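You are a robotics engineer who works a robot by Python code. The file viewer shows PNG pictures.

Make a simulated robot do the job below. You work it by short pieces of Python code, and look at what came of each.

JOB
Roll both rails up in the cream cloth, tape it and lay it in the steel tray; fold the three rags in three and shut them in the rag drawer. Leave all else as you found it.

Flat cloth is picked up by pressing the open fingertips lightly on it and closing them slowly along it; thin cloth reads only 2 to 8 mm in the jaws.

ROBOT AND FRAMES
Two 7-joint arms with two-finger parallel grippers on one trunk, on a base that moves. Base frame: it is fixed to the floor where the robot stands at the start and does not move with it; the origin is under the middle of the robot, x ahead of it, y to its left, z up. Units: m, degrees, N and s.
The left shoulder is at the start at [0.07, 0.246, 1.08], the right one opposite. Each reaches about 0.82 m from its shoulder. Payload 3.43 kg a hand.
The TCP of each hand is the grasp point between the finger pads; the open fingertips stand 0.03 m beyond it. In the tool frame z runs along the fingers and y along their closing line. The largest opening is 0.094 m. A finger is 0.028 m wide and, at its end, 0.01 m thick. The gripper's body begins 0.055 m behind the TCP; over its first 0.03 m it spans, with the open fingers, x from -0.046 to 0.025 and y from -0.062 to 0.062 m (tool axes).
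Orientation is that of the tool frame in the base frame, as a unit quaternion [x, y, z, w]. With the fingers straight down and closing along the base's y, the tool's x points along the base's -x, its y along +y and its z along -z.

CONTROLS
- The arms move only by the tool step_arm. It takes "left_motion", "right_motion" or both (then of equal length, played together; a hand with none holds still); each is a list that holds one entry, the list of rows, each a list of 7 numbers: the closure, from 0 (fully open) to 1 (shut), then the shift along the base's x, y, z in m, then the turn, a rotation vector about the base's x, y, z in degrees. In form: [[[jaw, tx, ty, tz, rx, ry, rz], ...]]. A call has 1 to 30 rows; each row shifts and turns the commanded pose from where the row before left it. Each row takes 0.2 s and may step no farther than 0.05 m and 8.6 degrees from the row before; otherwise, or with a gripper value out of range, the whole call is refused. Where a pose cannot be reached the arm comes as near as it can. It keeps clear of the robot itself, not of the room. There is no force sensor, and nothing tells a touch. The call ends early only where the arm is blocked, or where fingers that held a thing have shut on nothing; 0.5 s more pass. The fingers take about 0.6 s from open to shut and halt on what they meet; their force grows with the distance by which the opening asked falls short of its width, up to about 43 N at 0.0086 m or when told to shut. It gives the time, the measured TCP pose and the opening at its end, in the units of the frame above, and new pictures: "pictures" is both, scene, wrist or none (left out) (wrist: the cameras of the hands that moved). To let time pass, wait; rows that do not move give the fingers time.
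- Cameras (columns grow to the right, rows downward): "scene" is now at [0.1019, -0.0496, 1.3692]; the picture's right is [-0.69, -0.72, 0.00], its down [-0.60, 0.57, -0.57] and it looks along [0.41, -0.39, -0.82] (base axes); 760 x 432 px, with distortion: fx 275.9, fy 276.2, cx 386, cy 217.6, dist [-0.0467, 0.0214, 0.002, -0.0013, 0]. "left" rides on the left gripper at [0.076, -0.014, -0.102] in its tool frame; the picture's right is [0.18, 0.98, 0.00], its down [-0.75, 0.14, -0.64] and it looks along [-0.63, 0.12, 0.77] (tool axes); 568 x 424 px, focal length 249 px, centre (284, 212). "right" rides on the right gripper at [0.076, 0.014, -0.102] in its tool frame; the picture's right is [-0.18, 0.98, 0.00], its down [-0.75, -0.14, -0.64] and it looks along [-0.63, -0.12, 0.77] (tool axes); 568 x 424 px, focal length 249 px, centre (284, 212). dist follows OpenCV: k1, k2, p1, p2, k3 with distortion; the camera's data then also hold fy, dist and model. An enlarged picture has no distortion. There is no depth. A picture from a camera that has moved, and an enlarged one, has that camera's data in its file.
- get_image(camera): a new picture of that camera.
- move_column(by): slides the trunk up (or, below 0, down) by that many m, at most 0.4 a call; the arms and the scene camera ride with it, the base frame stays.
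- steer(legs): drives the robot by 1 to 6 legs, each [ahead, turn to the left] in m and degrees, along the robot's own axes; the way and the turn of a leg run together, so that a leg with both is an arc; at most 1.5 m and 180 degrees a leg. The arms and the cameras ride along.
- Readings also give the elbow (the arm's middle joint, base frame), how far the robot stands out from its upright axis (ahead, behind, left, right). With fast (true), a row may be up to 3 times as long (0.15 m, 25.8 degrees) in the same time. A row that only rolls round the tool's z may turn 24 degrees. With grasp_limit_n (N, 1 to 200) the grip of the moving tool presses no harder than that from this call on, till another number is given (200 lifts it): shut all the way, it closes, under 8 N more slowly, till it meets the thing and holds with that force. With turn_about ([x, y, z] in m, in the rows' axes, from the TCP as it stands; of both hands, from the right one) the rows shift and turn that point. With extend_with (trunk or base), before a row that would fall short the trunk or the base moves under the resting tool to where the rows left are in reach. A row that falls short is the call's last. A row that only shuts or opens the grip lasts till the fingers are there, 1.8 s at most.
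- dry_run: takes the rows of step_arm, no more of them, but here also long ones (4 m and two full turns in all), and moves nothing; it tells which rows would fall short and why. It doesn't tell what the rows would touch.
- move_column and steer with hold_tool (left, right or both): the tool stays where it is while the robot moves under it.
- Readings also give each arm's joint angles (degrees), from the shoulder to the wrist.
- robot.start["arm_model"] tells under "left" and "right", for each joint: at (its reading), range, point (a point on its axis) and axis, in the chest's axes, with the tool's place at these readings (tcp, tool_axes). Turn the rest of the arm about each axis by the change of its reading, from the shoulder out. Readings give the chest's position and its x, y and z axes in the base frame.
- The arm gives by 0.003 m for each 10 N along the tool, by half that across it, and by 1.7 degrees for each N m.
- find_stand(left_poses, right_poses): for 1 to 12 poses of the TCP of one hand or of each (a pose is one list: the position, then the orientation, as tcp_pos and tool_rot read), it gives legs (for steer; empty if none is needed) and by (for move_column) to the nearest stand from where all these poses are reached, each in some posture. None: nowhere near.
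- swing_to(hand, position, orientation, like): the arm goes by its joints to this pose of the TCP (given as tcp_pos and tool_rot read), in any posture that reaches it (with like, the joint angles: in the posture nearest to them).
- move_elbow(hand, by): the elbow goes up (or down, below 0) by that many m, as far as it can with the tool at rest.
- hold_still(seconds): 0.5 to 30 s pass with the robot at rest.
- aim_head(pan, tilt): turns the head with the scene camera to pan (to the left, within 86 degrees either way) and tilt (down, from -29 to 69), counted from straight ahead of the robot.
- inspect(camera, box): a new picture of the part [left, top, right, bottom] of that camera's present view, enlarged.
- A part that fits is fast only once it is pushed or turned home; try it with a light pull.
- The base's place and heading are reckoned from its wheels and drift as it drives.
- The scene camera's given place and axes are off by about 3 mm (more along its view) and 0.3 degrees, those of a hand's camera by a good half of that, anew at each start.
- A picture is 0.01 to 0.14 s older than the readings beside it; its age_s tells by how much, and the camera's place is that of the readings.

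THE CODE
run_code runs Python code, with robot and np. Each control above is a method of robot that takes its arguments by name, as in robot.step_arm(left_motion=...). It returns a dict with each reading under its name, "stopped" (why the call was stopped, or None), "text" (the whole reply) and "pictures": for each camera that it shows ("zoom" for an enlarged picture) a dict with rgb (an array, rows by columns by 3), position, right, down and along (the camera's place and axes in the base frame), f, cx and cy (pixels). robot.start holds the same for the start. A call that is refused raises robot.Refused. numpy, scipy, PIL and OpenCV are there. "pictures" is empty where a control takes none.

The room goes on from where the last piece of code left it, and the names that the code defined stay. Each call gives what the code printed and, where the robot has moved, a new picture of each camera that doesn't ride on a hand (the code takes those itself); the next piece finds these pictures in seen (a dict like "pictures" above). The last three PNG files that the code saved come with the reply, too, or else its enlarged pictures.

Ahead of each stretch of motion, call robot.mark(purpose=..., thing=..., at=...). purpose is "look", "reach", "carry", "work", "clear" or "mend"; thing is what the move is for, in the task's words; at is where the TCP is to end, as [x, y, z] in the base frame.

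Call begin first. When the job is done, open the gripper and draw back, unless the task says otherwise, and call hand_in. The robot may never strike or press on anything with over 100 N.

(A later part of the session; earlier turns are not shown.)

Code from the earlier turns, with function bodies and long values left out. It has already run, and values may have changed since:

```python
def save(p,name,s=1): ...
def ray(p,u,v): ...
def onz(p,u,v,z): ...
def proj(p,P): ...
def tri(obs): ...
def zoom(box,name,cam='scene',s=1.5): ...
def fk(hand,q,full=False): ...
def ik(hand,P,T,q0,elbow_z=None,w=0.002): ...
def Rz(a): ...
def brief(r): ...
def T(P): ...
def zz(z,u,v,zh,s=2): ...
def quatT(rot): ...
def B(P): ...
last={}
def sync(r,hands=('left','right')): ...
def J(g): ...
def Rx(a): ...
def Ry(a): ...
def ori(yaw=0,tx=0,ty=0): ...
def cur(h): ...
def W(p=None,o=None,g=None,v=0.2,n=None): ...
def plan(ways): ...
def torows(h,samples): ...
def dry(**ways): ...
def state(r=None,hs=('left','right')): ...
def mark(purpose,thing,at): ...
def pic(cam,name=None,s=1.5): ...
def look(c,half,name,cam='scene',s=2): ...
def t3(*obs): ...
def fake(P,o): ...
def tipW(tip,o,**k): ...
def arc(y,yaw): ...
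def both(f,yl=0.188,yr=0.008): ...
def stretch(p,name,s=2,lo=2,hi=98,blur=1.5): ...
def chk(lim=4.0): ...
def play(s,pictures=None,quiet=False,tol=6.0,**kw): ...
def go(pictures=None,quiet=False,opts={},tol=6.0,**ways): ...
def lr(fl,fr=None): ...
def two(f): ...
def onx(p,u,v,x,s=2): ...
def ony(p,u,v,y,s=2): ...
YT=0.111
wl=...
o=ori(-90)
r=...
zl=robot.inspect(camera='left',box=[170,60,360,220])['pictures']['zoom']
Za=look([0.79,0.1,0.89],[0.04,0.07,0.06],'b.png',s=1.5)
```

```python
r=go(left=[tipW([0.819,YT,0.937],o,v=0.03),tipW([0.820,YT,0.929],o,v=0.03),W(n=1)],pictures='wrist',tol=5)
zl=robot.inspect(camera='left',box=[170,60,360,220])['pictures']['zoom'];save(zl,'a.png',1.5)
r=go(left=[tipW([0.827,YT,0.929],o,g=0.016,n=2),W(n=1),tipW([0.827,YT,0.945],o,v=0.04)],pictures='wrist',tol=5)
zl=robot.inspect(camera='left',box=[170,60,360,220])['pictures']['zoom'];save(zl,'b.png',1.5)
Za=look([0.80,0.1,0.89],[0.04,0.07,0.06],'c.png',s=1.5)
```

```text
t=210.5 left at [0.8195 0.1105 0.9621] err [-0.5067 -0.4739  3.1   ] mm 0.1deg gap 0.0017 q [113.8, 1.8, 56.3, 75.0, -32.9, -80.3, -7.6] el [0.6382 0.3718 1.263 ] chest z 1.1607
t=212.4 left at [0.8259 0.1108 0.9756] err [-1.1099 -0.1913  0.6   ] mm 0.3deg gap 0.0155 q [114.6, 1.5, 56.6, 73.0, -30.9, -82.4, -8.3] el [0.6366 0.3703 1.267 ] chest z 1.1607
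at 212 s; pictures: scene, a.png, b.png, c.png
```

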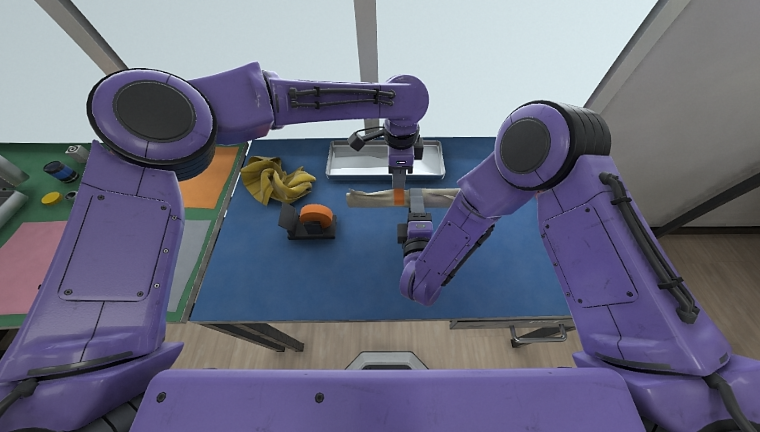

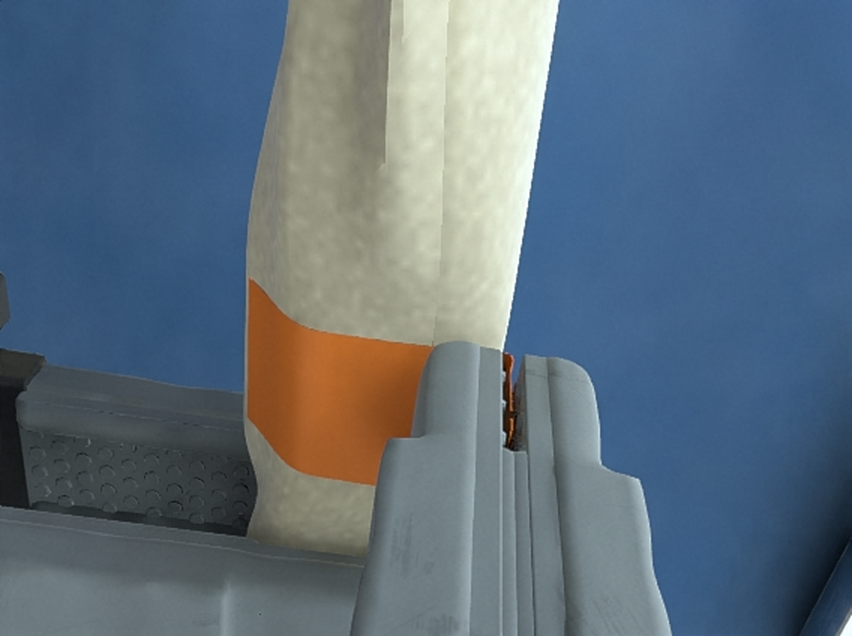

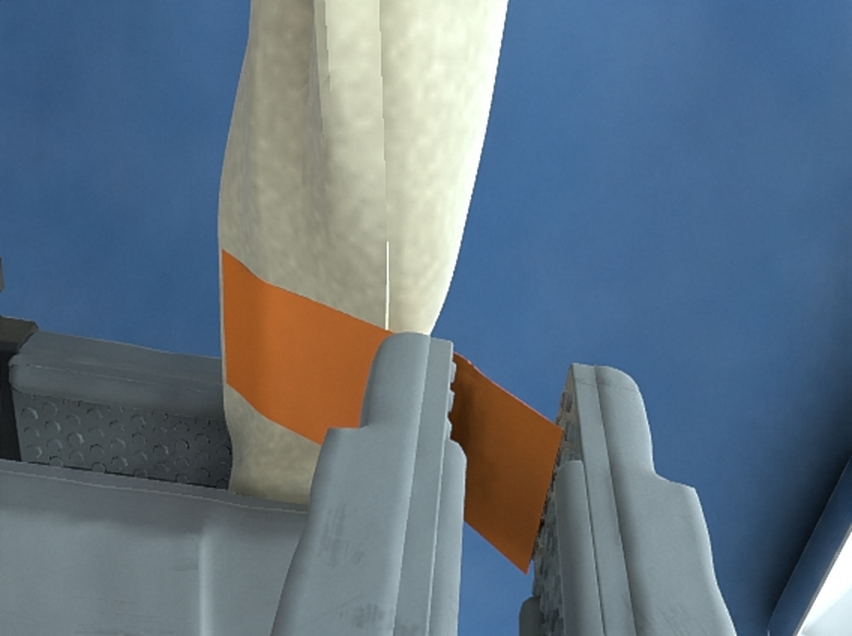

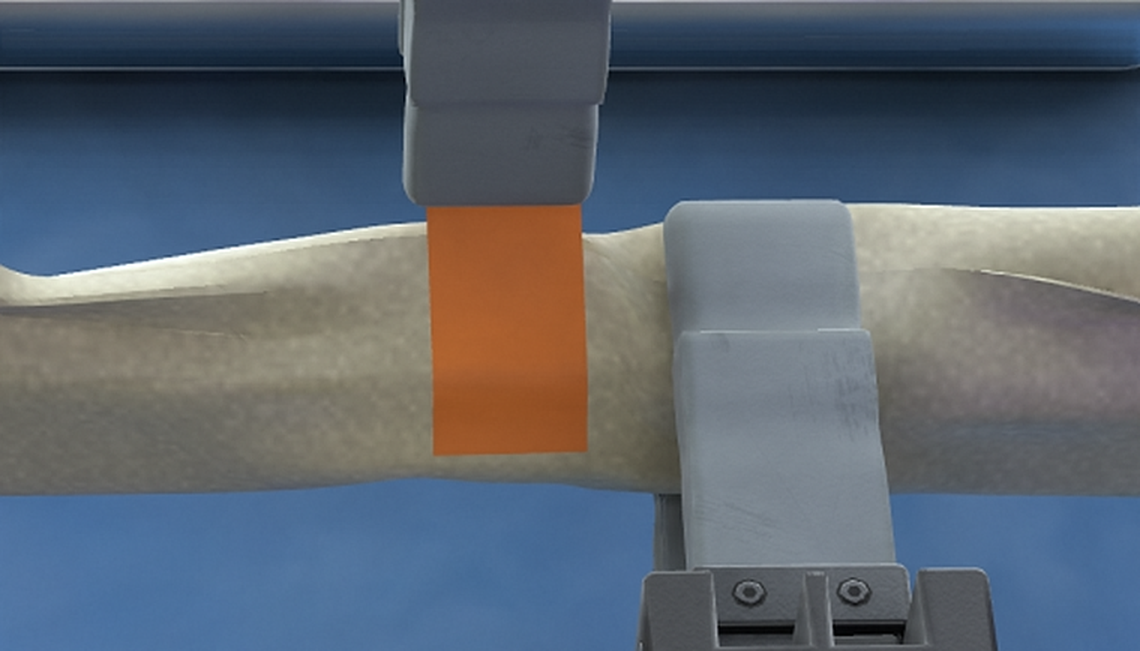

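```python
r=go(left=[tipW([0.819,YT,0.941],o,g=0.019,v=0.03),tipW([0.818,YT,0.9315],o,v=0.03),W(n=1)],tol=6)
r=go(left=[tipW([0.832,YT,0.9315],o,g=0.047,n=4),W(n=1)],pictures='wrist',tol=6)
zl=robot.inspect(camera='left',box=[170,60,360,220])['pictures']['zoom'];save(zl,'b.png',1.5)
Za=look([0.80,0.1,0.89],[0.04,0.07,0.06],'c.png',s=1.5)
```

```text
t=213.6 left at [0.8178 0.1106 0.9631] err [-0.2123 -0.3679  1.6   ] mm 0.3deg gap 0.0187 q [114.5, 1.7, 55.7, 75.4, -32.3, -79.8, -7.8] el [0.6372 0.3715 1.266 ] chest z 1.1607
t=214.8 left at [0.8311 0.1112 0.9631] err [-0.9111  0.2479  1.6   ] mm 0.1deg gap 0.0466 q [113.2, 0.7, 55.6, 71.6, -31.5, -81.1, -9.5] el [0.6387 0.3668 1.26  ] chest z 1.1607
at 215 s; pictures: scene, b.png, c.png
```

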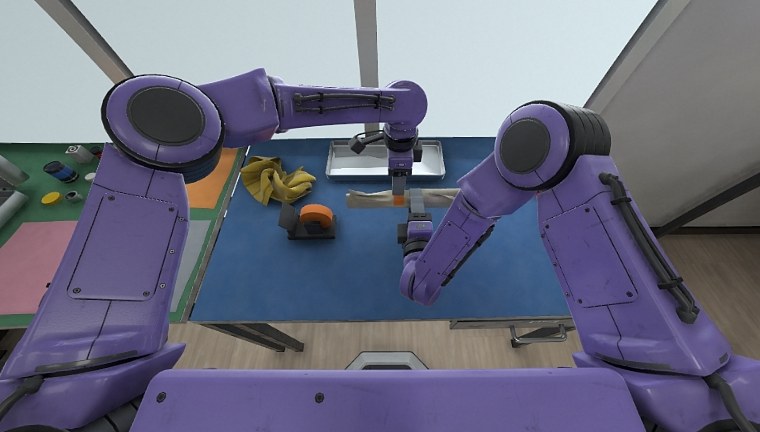

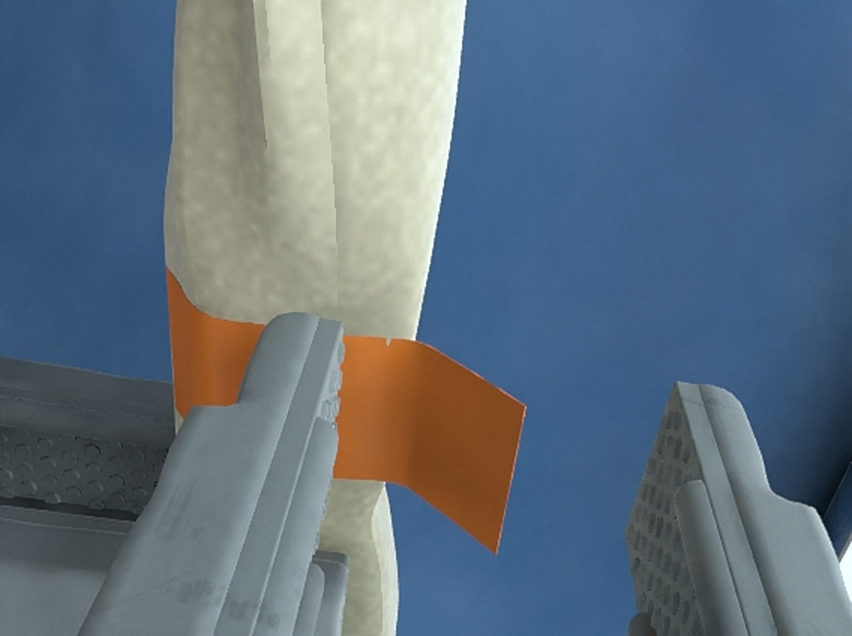

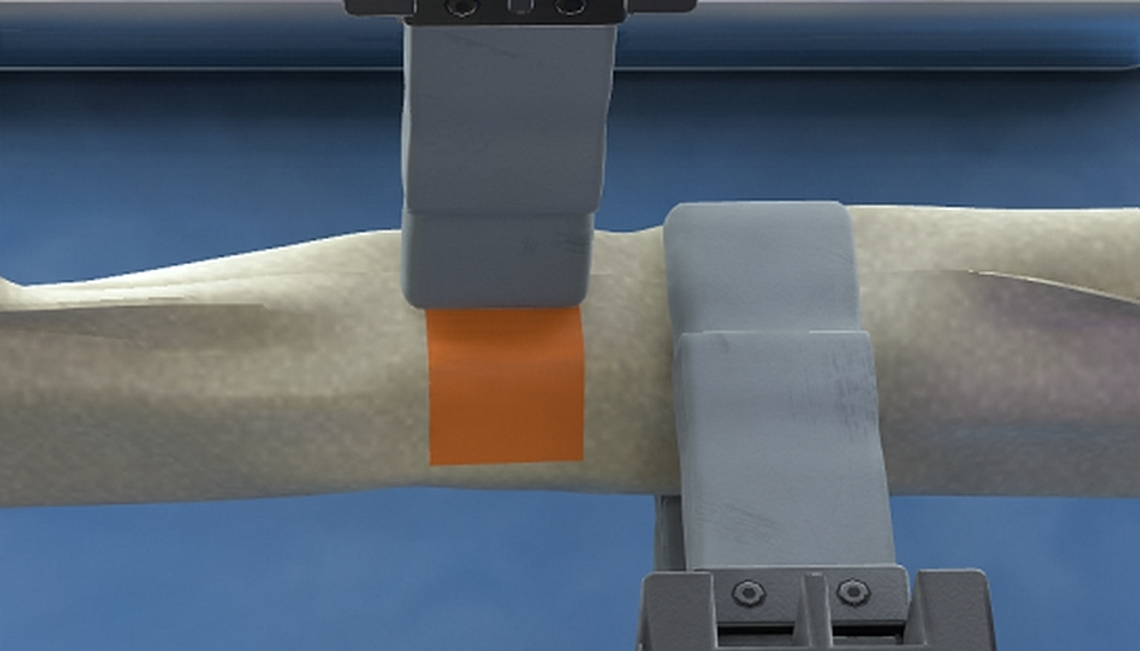

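```python
r=go(left=[tipW([0.83,YT,0.958],o,v=0.08),tipW([0.798,YT,0.958],o,g=0.042,v=0.08),tipW([0.798,YT,0.935],o,v=0.05)],pictures='wrist',tol=5)
zl=robot.inspect(camera='left',box=[190,60,380,220])['pictures']['zoom'];save(zl,'a.png',1.5)
r=go(left=[tipW([0.798,YT,0.897],o,v=0.04),W(n=1)],pictures='wrist',tol=5)
zl=robot.inspect(camera='left',box=[190,60,380,220])['pictures']['zoom'];save(zl,'b.png',1.5)
```

```text
t=216.9 left at [0.797  0.1106 0.9658] err [-1.0262 -0.3526  0.8   ] mm 0.3deg gap 0.0416 q [117.1, 3.1, 55.7, 81.5, -33.3, -77.5, -5.2] el [0.632  0.3783 1.277 ] chest z 1.1599
t=218.2 left at [0.7974 0.1109 0.9279] err [-0.5773 -0.1108  0.9   ] mm 0.2deg gap 0.0418 q [113.0, 2.2, 54.3, 80.9, -37.6, -73.8, -5.4] el [0.6405 0.3746 1.257 ] chest z 1.1593
at 218 s; pictures: scene, a.png, b.png
```

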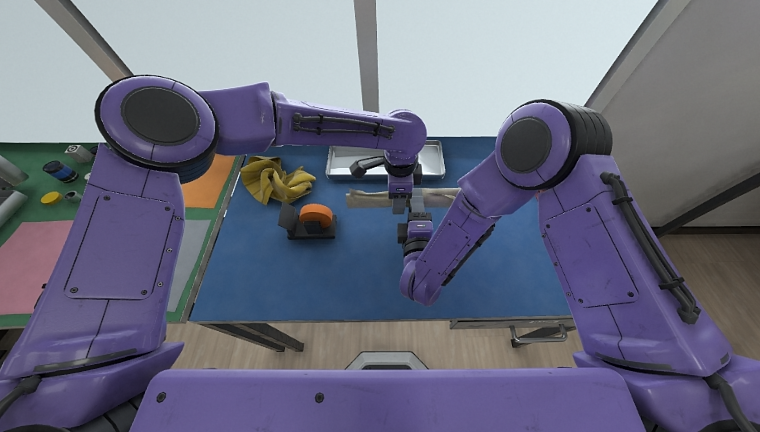

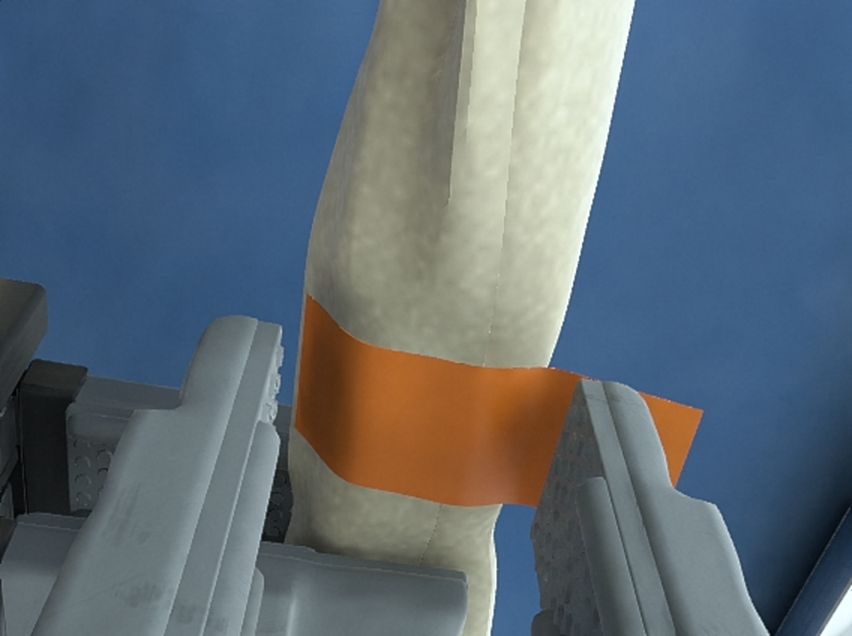

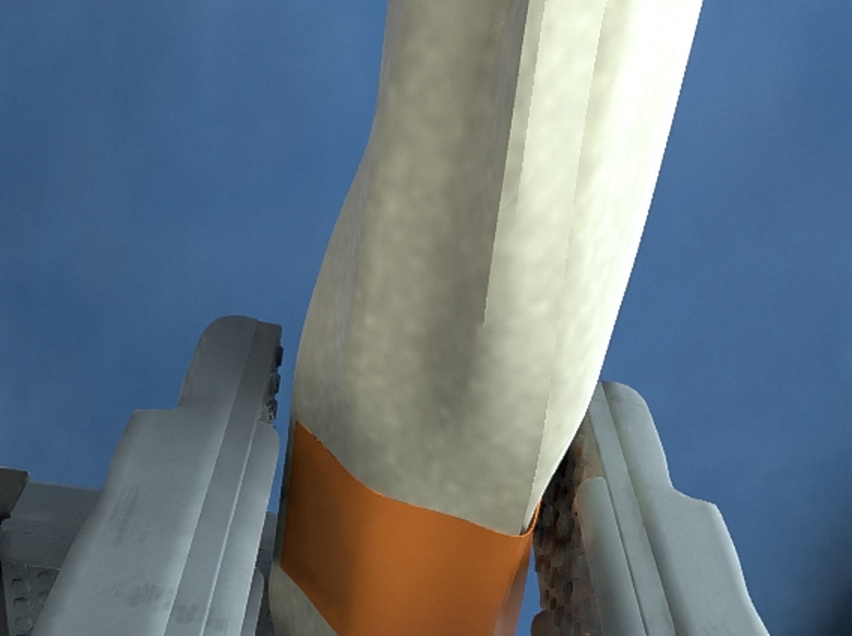

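```python
r=go(left=[tipW([0.7985,YT,0.8975],o,g=0.016,n=4),tipW([0.798,YT,0.897],o,g=0,n=1),W(n=3)],opts=dict(grasp_limit_n=35),pictures='wrist',tol=6);state(r,['right'])
zl=robot.inspect(camera='left',box=[190,20,380,220])['pictures']['zoom'];save(zl,'a.png',1.5)
Za=look([0.80,0.1,0.89],[0.05,0.17,0.06],'b.png',s=2)
Zt=look([1.02,0.14,0.80],[0.10,0.22,0.03],'c.png',s=2)
```

```text
t=220.6 left at [0.7992 0.1116 0.9279] err [1.1812 0.6359 0.9   ] mm 0.7deg gap 0.0191 q [112.8, 2.2, 54.2, 80.2, -37.0, -74.1, -5.4] el [0.6405 0.3746 1.256 ] chest z 1.1593
t=220.6 right at [0.7783 0.0716 0.9168] err [-1.7375  0.5747  0.753 ] mm 0.4deg gap 0.0319 q [111.2, -10.7, 26.6, 118.7, -116.4, -126.2, 117.0] el [ 0.6339 -0.0383  1.237 ] chest z 1.1593
at 221 s; pictures: scene, a.png, b.png, c.png
```

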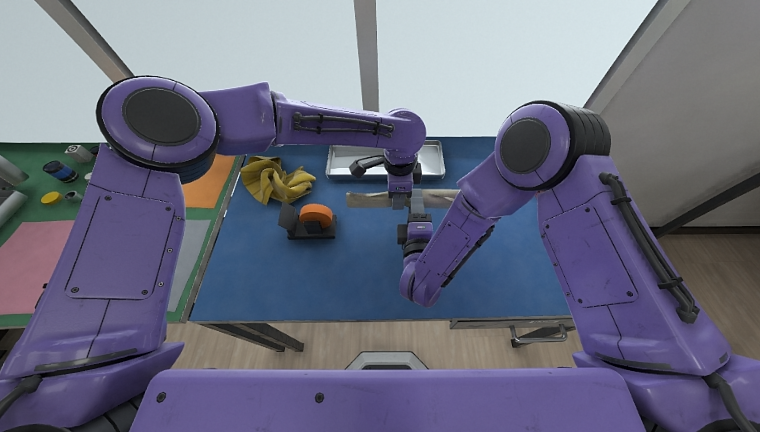

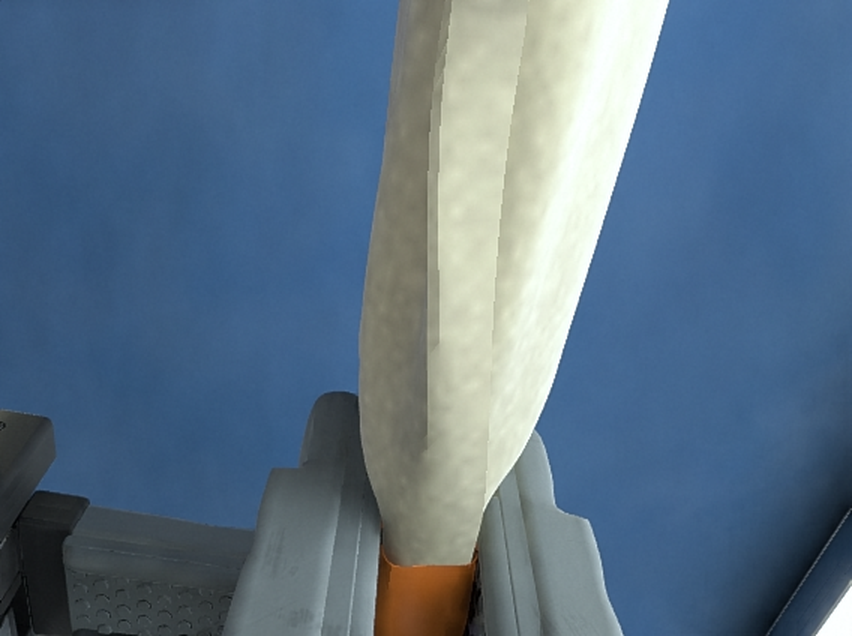

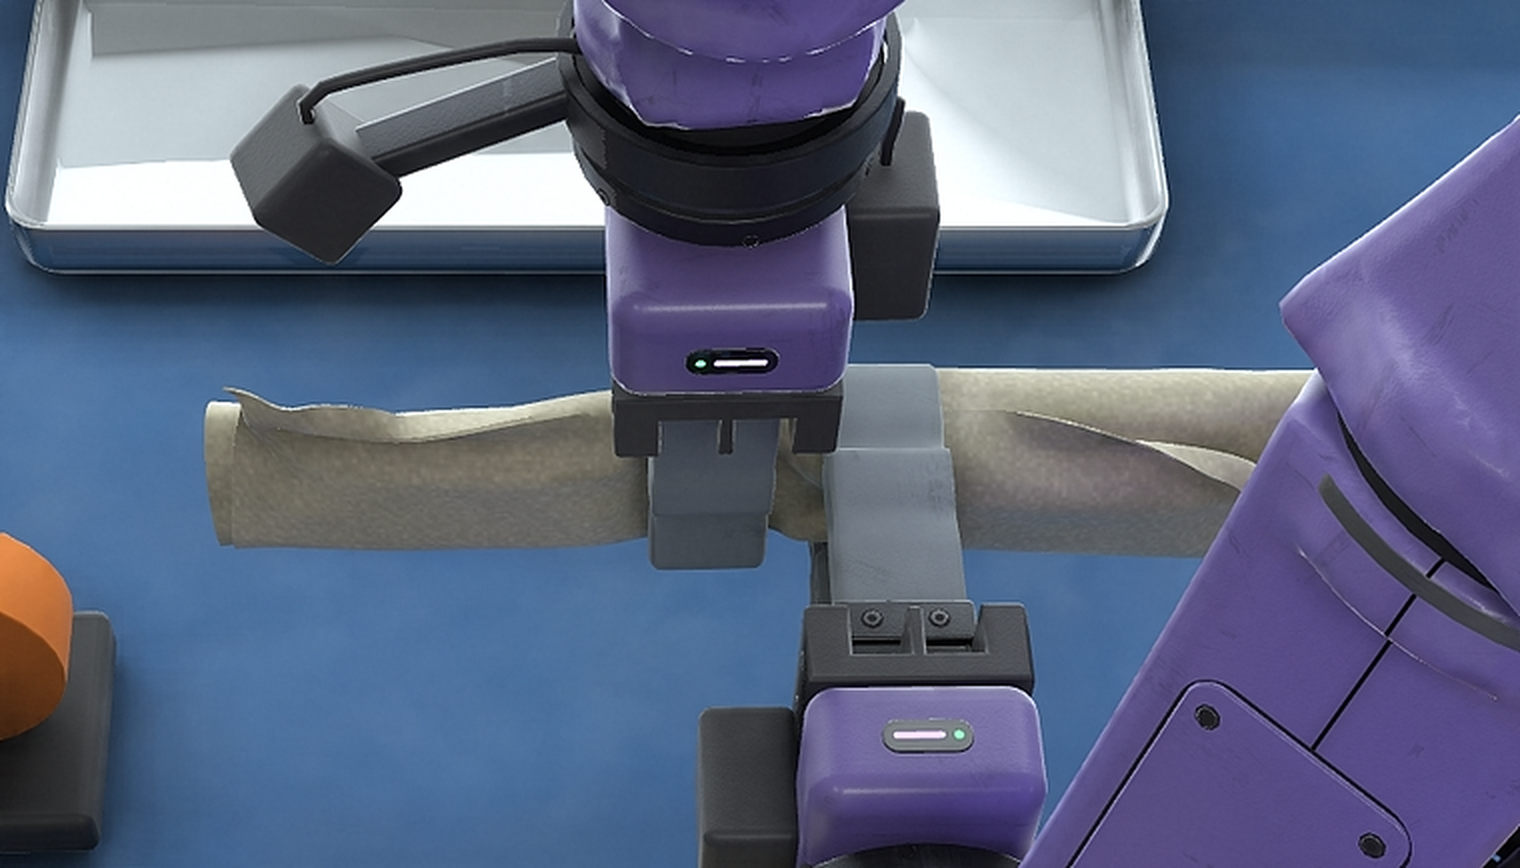

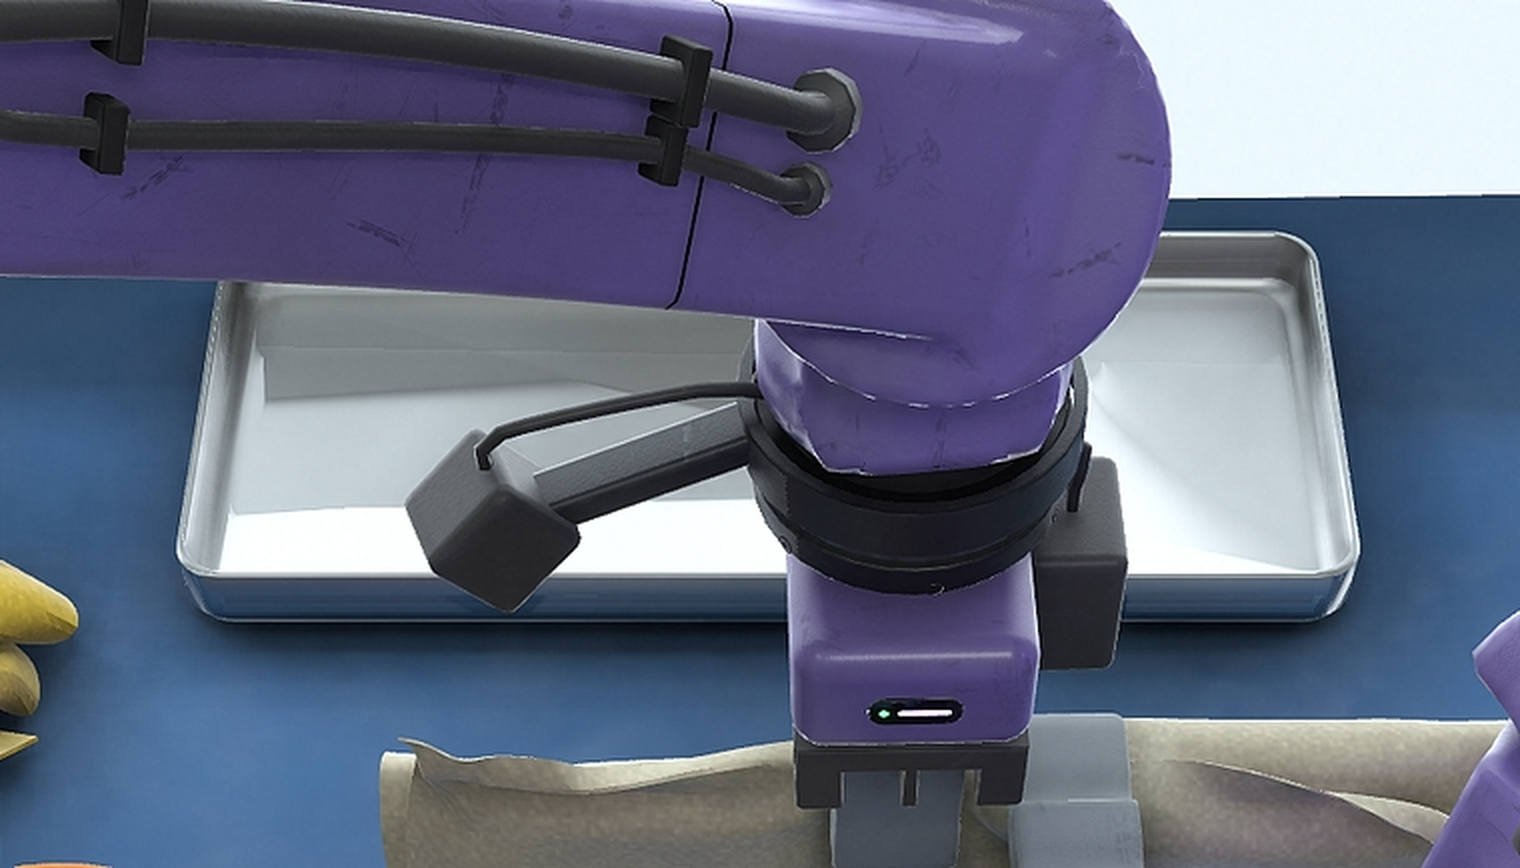

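```python
b=zz(Zt,700,620,0.80);print('near bottom',b,'rim',onx(Zt,700,575,b[0]-0.002))
print([zz(Zt,u,v,0.83) for u,v in((178,550),(1360,550),(1250,233),(218,285))])
oP=ori(-90,ty=-33)
wl=[tipW([0.86,0.115,0.897],o,v=0.1),tipW([0.93,0.135,0.895],ori(-90,ty=-12),v=0.12),tipW([1.02,0.152,0.875],ori(-90,ty=-30),v=0.12),tipW([1.04,0.153,0.84],oP,v=0.08),tipW([1.04,0.153,0.814],oP,v=0.04)]
wr=[W(),tipW([0.81,0.0,0.925],ori(90,ty=-70)),tipW([0.79,-0.08,0.95],ori(80,ty=-35)),tipW([0.76,-0.14,0.95],ori(60,ty=-15)),tipW([0.74,-0.2,0.95],ori(40))]
dry(left=wl,right=wr)
```

```text
near bottom [0.9538 0.1593 0.8   ] rim [0.9518 0.1588 0.8232]
[array([0.9576, 0.3141, 0.83  ]), array([ 0.9532, -0.038 ,  0.83  ]), array([ 1.0884, -0.0194,  0.83  ]), array([1.0689, 0.3128, 0.83  ])]
dry 20 rows: every row is in reach
at 221 s; pictures: scene
```

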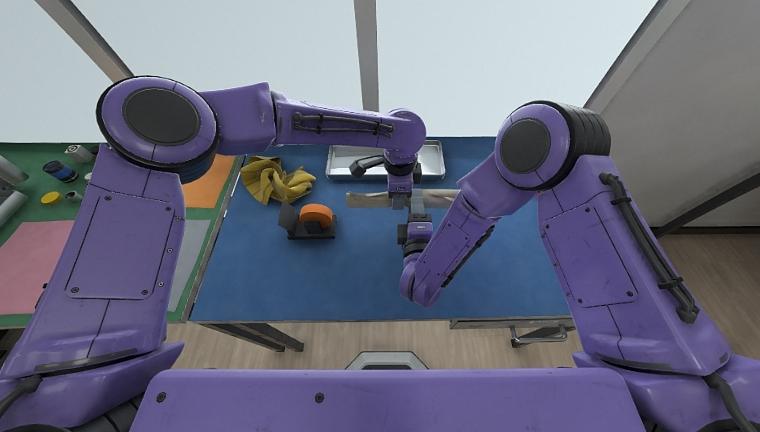

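```python
mark('carry','taped roll into the steel tray',[1.024,0.153,0.84])
r=go(right=[W(g=0.05,n=1),W(n=2)],quiet=True);state(r);assert r['left_finger_gap']>0.015
r=go(left=wl[:4],right=wr[:4],pictures='wrist')
La=r['pictures']['left'];save(La,'a.png',1.5)
Zt=look([1.02,0.14,0.80],[0.10,0.22,0.05],'b.png',s=2)
```

```text
t=222.4 left at [0.7972 0.1113 0.9267] err [-0.8191  0.3381 -0.3   ] mm 0.4deg gap 0.0189 q [112.9, 2.2, 54.2, 80.7, -37.5, -73.9, -5.8] el [0.6405 0.3746 1.256 ] chest z 1.1593
t=222.4 right at [0.7803 0.0715 0.9167] err [0.2841 0.4608 0.653 ] mm 0.3deg gap 0.0502 q [111.3, -10.7, 26.4, 118.4, -116.8, -125.5, 116.7] el [ 0.6339 -0.0383  1.237 ] chest z 1.1593
t=226.8 left at [1.0226 0.1532 0.8648] err [-1.0613  0.1721 -0.3601] mm 0.3deg gap 0.0187 q [89.9, -10.6, 42.9, 32.2, -62.2, -49.2, -26.3] el [0.6465 0.3137 1.138 ] chest z 1.16
t=226.8 right at [ 0.7525 -0.1397  0.9798] err [0.2869 0.3126 0.8222] mm 0.2deg gap 0.05 q [157.1, -15.1, -12.2, 124.8, -140.7, 31.3, 67.0] el [ 0.4977 -0.034   1.408 ] chest z 1.16
at 227 s; pictures: scene, a.png, b.png
```

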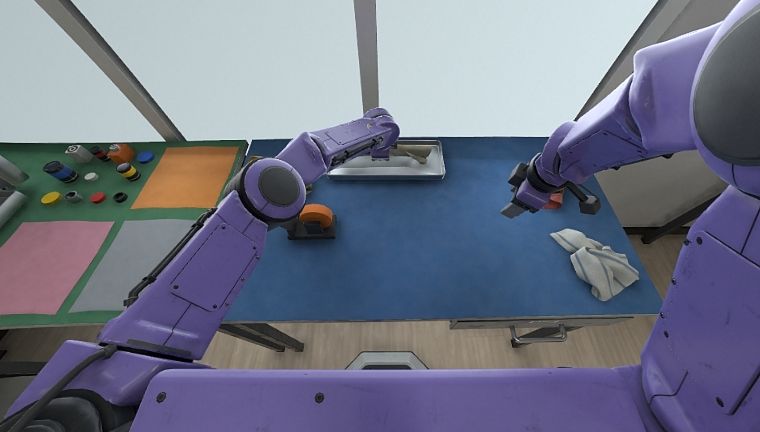

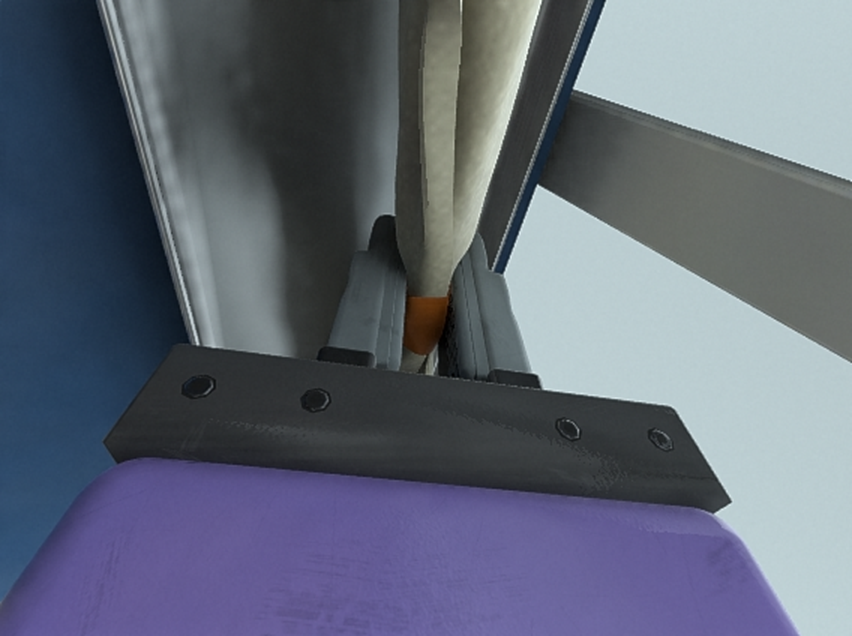

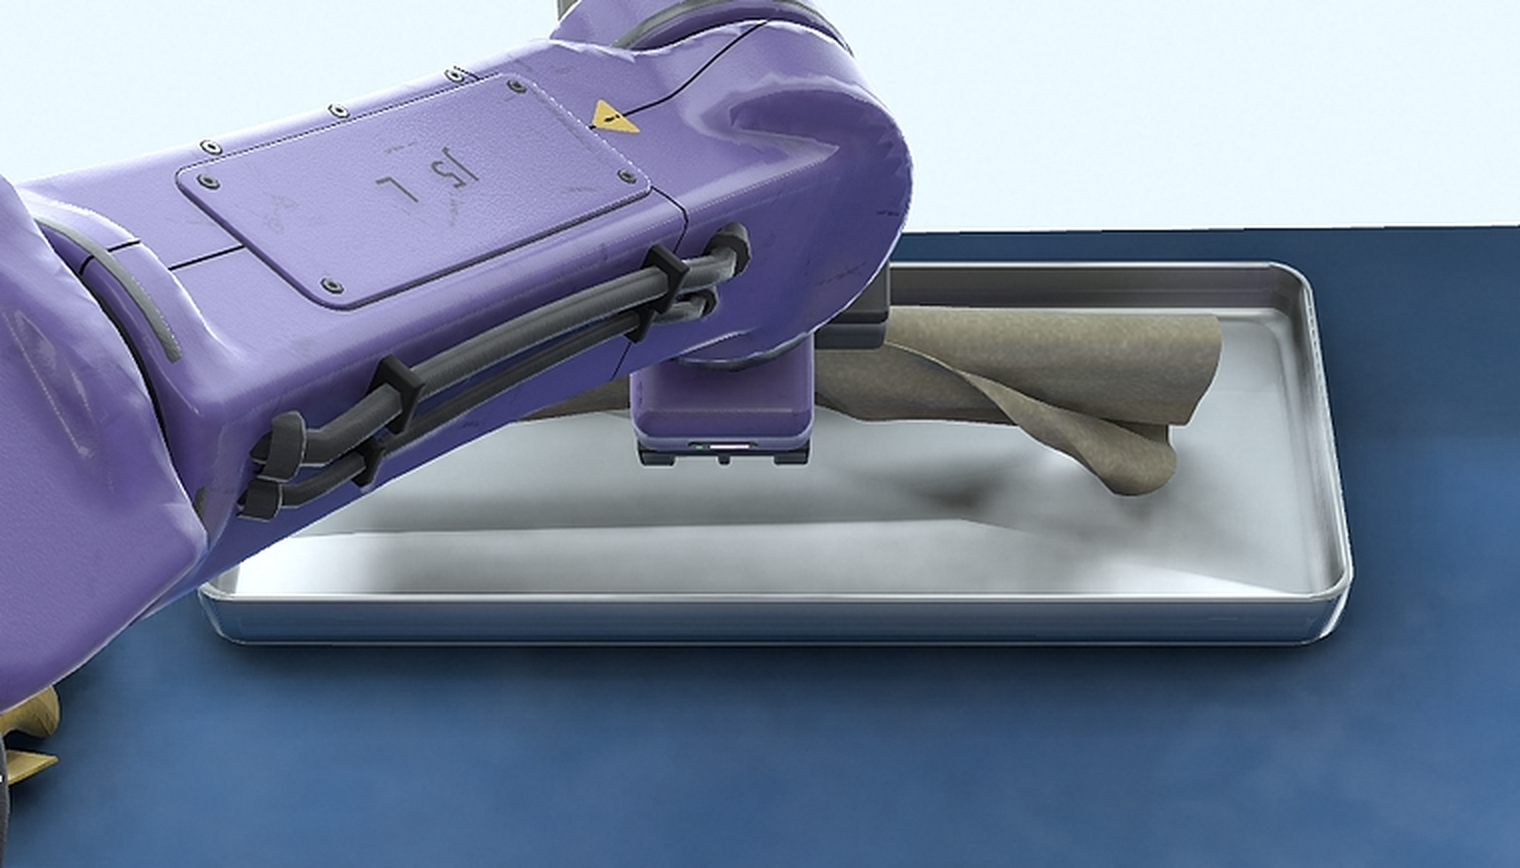

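```python
r=go(left=[tipW([1.047,0.153,0.822],oP,v=0.03),tipW([1.05,0.153,0.8145],oP,v=0.02),W(n=1)],pictures='wrist',tol=5)
La=r['pictures']['left'];save(La,'a.png',1.5)
Zt=look([1.02,0.14,0.80],[0.10,0.22,0.05],'b.png',s=2)
```

```text
t=229.2 left at [1.029  0.1544 0.8417] err [-4.6406  1.4031  2.0399] mm 0.3deg gap 0.0187 q [77.0, -17.7, 56.3, 8.6, -68.4, -52.7, -39.1] el [0.6225 0.2761 1.084 ] chest z 1.16
Traceback (most recent call last):
  File "code80", line 2, in <module>
    r=go(left=[tipW([1.047,0.153,0.822],oP,v=0.03),tipW([1.05,0.153,0.8145],oP,v=0.02),W(n=1)],pictures='wrist',tol=5)
  File "code41", line 21, in go
    def go(pictures=None,quiet=False,opts={},tol=6.0,**ways): return play(plan(ways),pictures,quiet,tol,**opts)
                                                                     ~~~~^^^^^^^^^^^^^^^^^^^^^^^^^^^^^^^^^^^^^^
  File "code41", line 17, in play
    state(r,list(s));raise RuntimeError('off by %.1f mm'%err)
                     ^^^^^^^^^^^^^^^^^^^^^^^^^^^^^^^^^^^^^^^^
RuntimeError: off by 5.3 mm
at 229 s; pictures: scene
```

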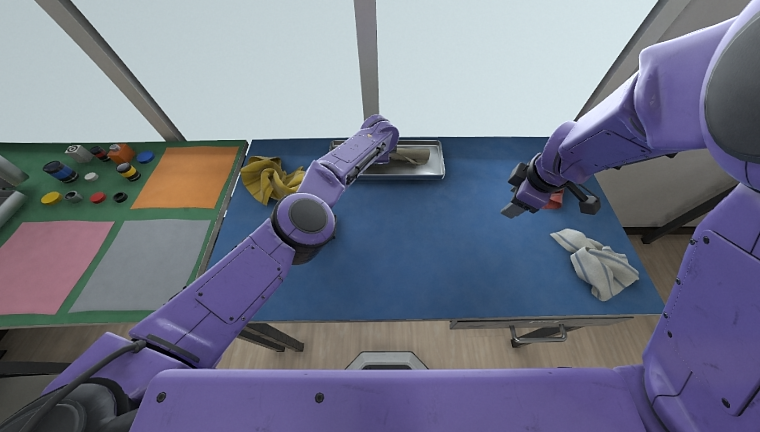

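```python
La=pic('left','a.png',1.5)
Zt=look([1.02,0.14,0.80],[0.10,0.22,0.05],'b.png',s=2)
Ra=pic('right','c.png',1.5)
```

```text
at 229 s; pictures: a.png, b.png, c.png
```

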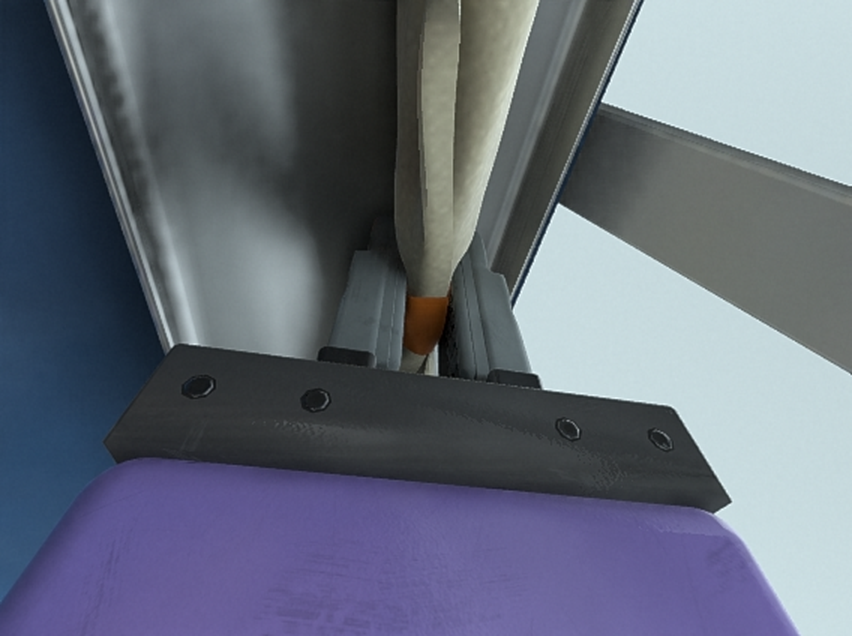

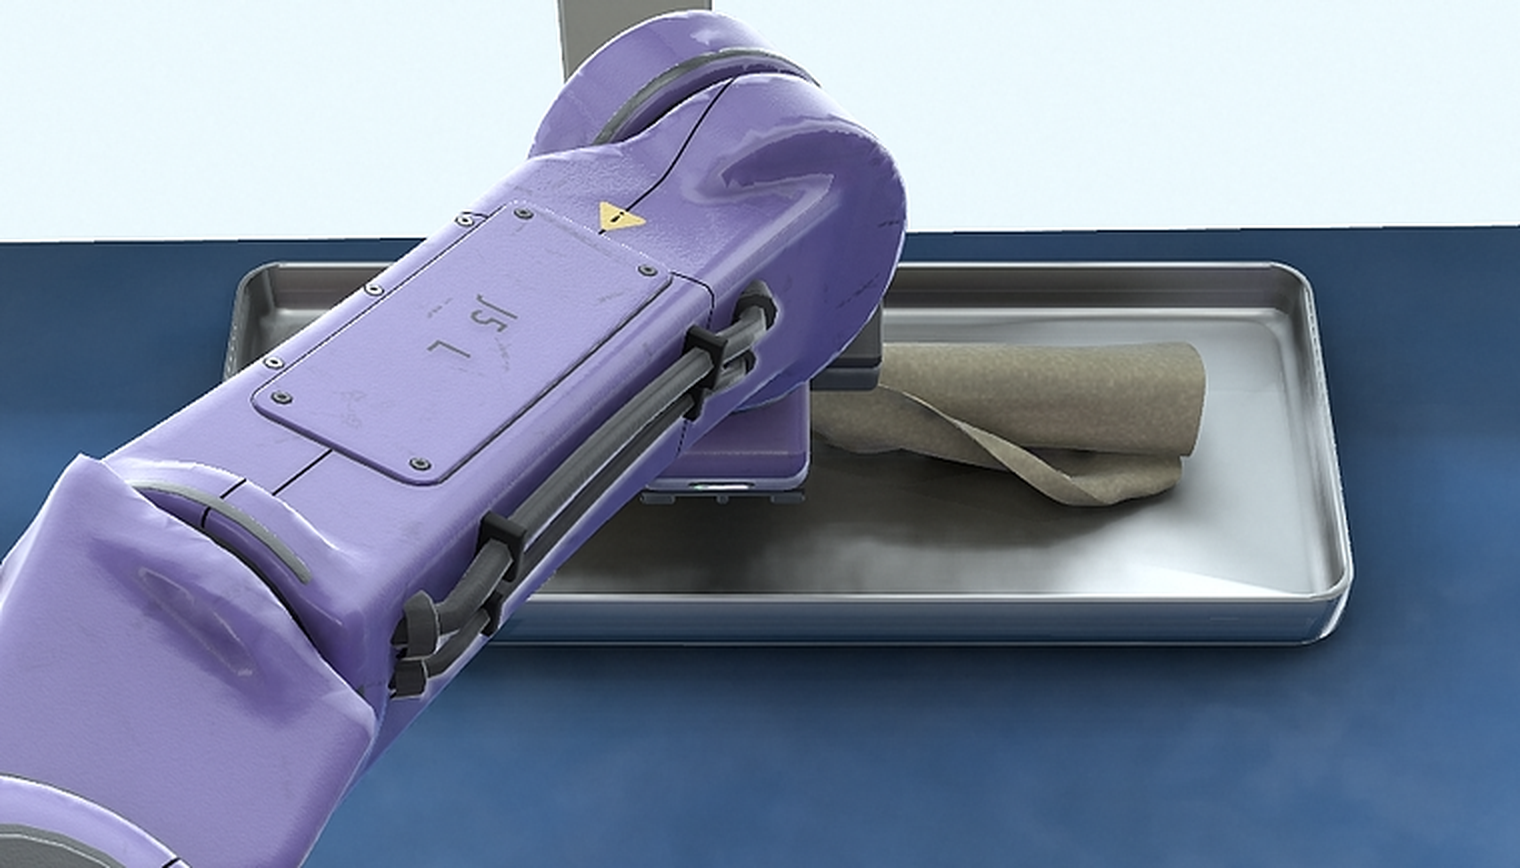

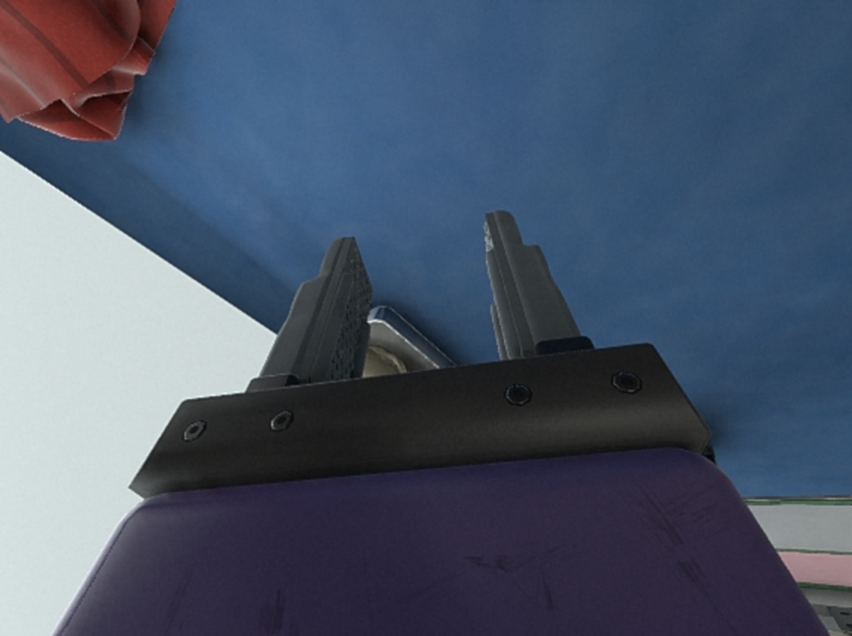

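```python
mark('clear','taped roll',[0.95,0.17,0.93])
r=go(left=[tipW([1.044,0.153,0.8165],oP,g=0.034,n=3),W(n=2),tipW([1.028,0.153,0.824],oP,v=0.03),tipW([1.008,0.153,0.84],oP,v=0.04),tipW([0.985,0.155,0.885],ori(-90,ty=-28),v=0.1)],pictures='wrist',tol=7)
La=r['pictures']['left'];save(La,'a.png',2)
Zt=look([1.02,0.14,0.80],[0.10,0.22,0.05],'b.png',s=2)
```

```text
t=233.5 left at [0.9679 0.1558 0.9132] err [-2.9749  0.8066  1.7116] mm 0.2deg gap 0.034 q [102.9, 1.1, 50.8, 60.6, -69.2, -57.0, -11.6] el [0.6524 0.3699 1.208 ] chest z 1.1615
at 234 s; pictures: scene, a.png, b.png
```

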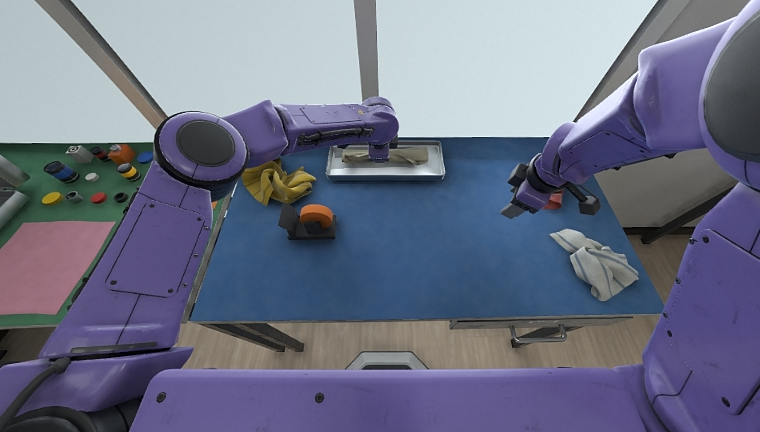

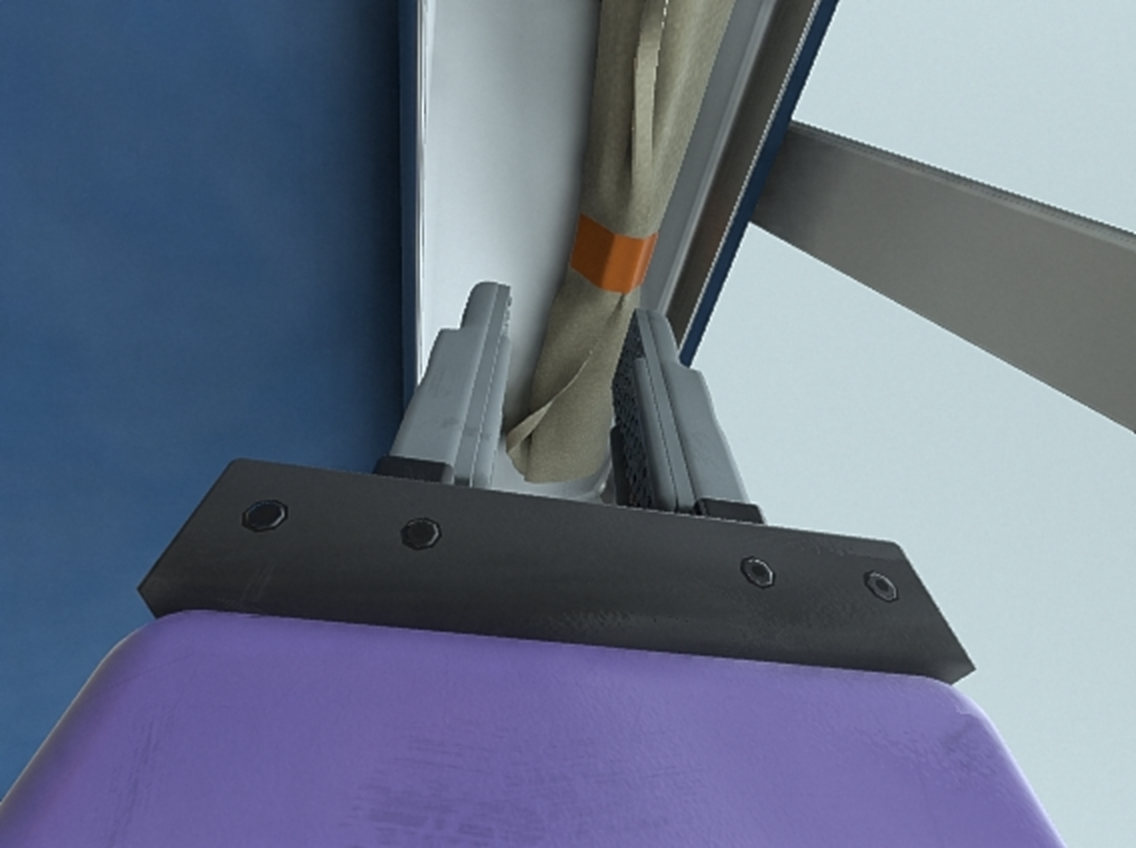

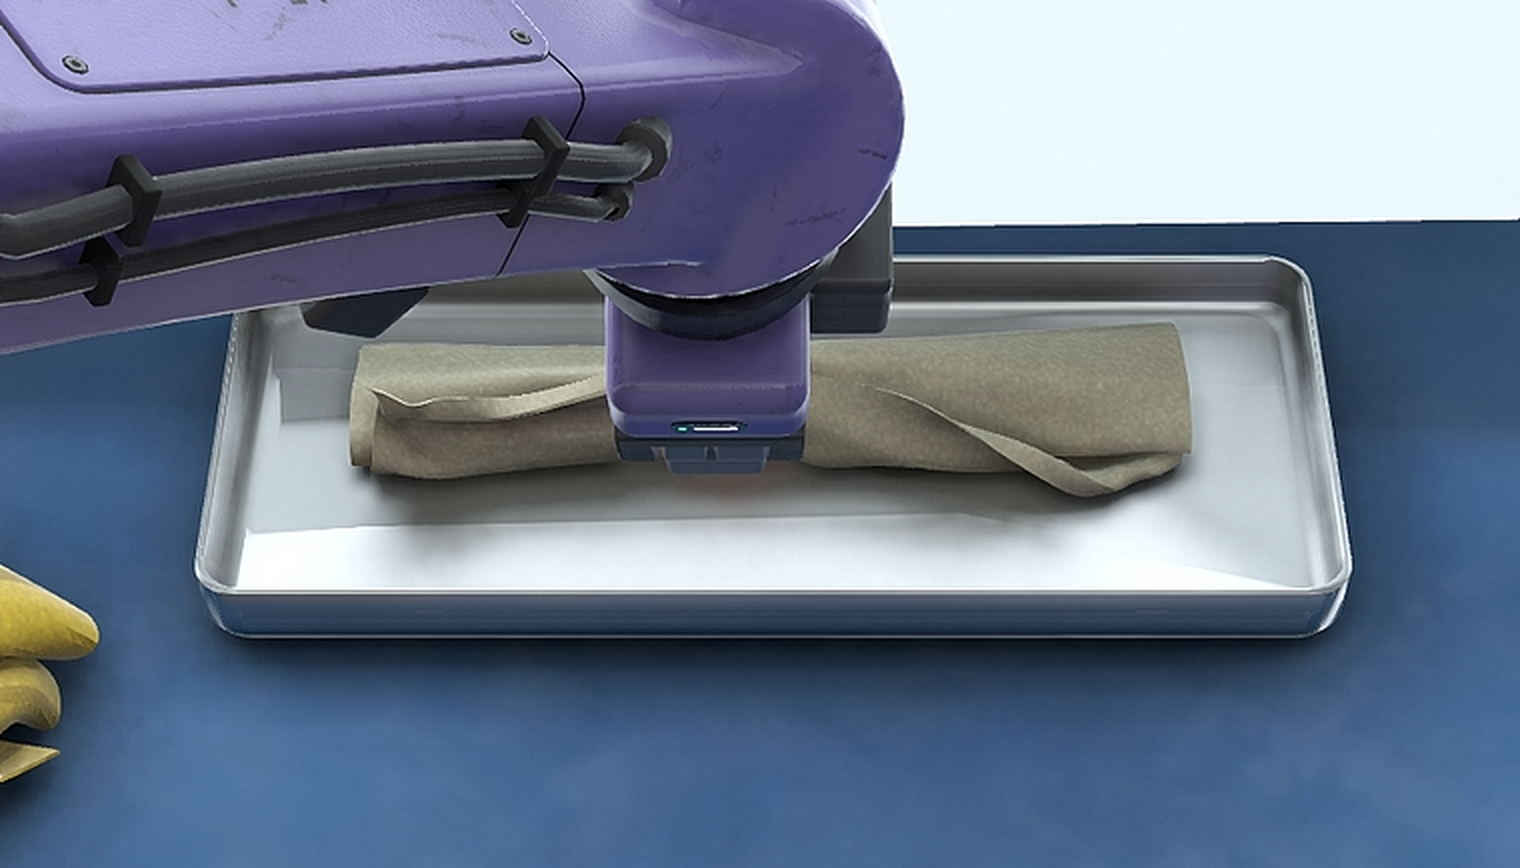

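```python
sync(last)
r=go(left=[tipW([0.90,0.22,0.93],ori(-80,ty=-15)),tipW([0.80,0.30,0.97],ori(-70))],pictures='wrist')
Zt=look([1.03,0.14,0.80],[0.08,0.2,0.04],'a.png',s=2)
Zw=look([0.66,-0.37,0.80],[0.13,0.13,0.05],'b.png',s=2)
Zy=look([0.94,0.47,0.80],[0.12,0.13,0.05],'c.png',s=2)
```

```text
t=235.5 left at [0.799  0.301  1.0007] err [-0.9793  0.9616  0.7   ] mm 0.3deg gap 0.034 q [128.1, 33.9, 48.1, 101.5, -38.2, -80.9, 4.4] el [0.5792 0.5305 1.3   ] chest z 1.159
at 235 s; pictures: scene, a.png, b.png, c.png
```

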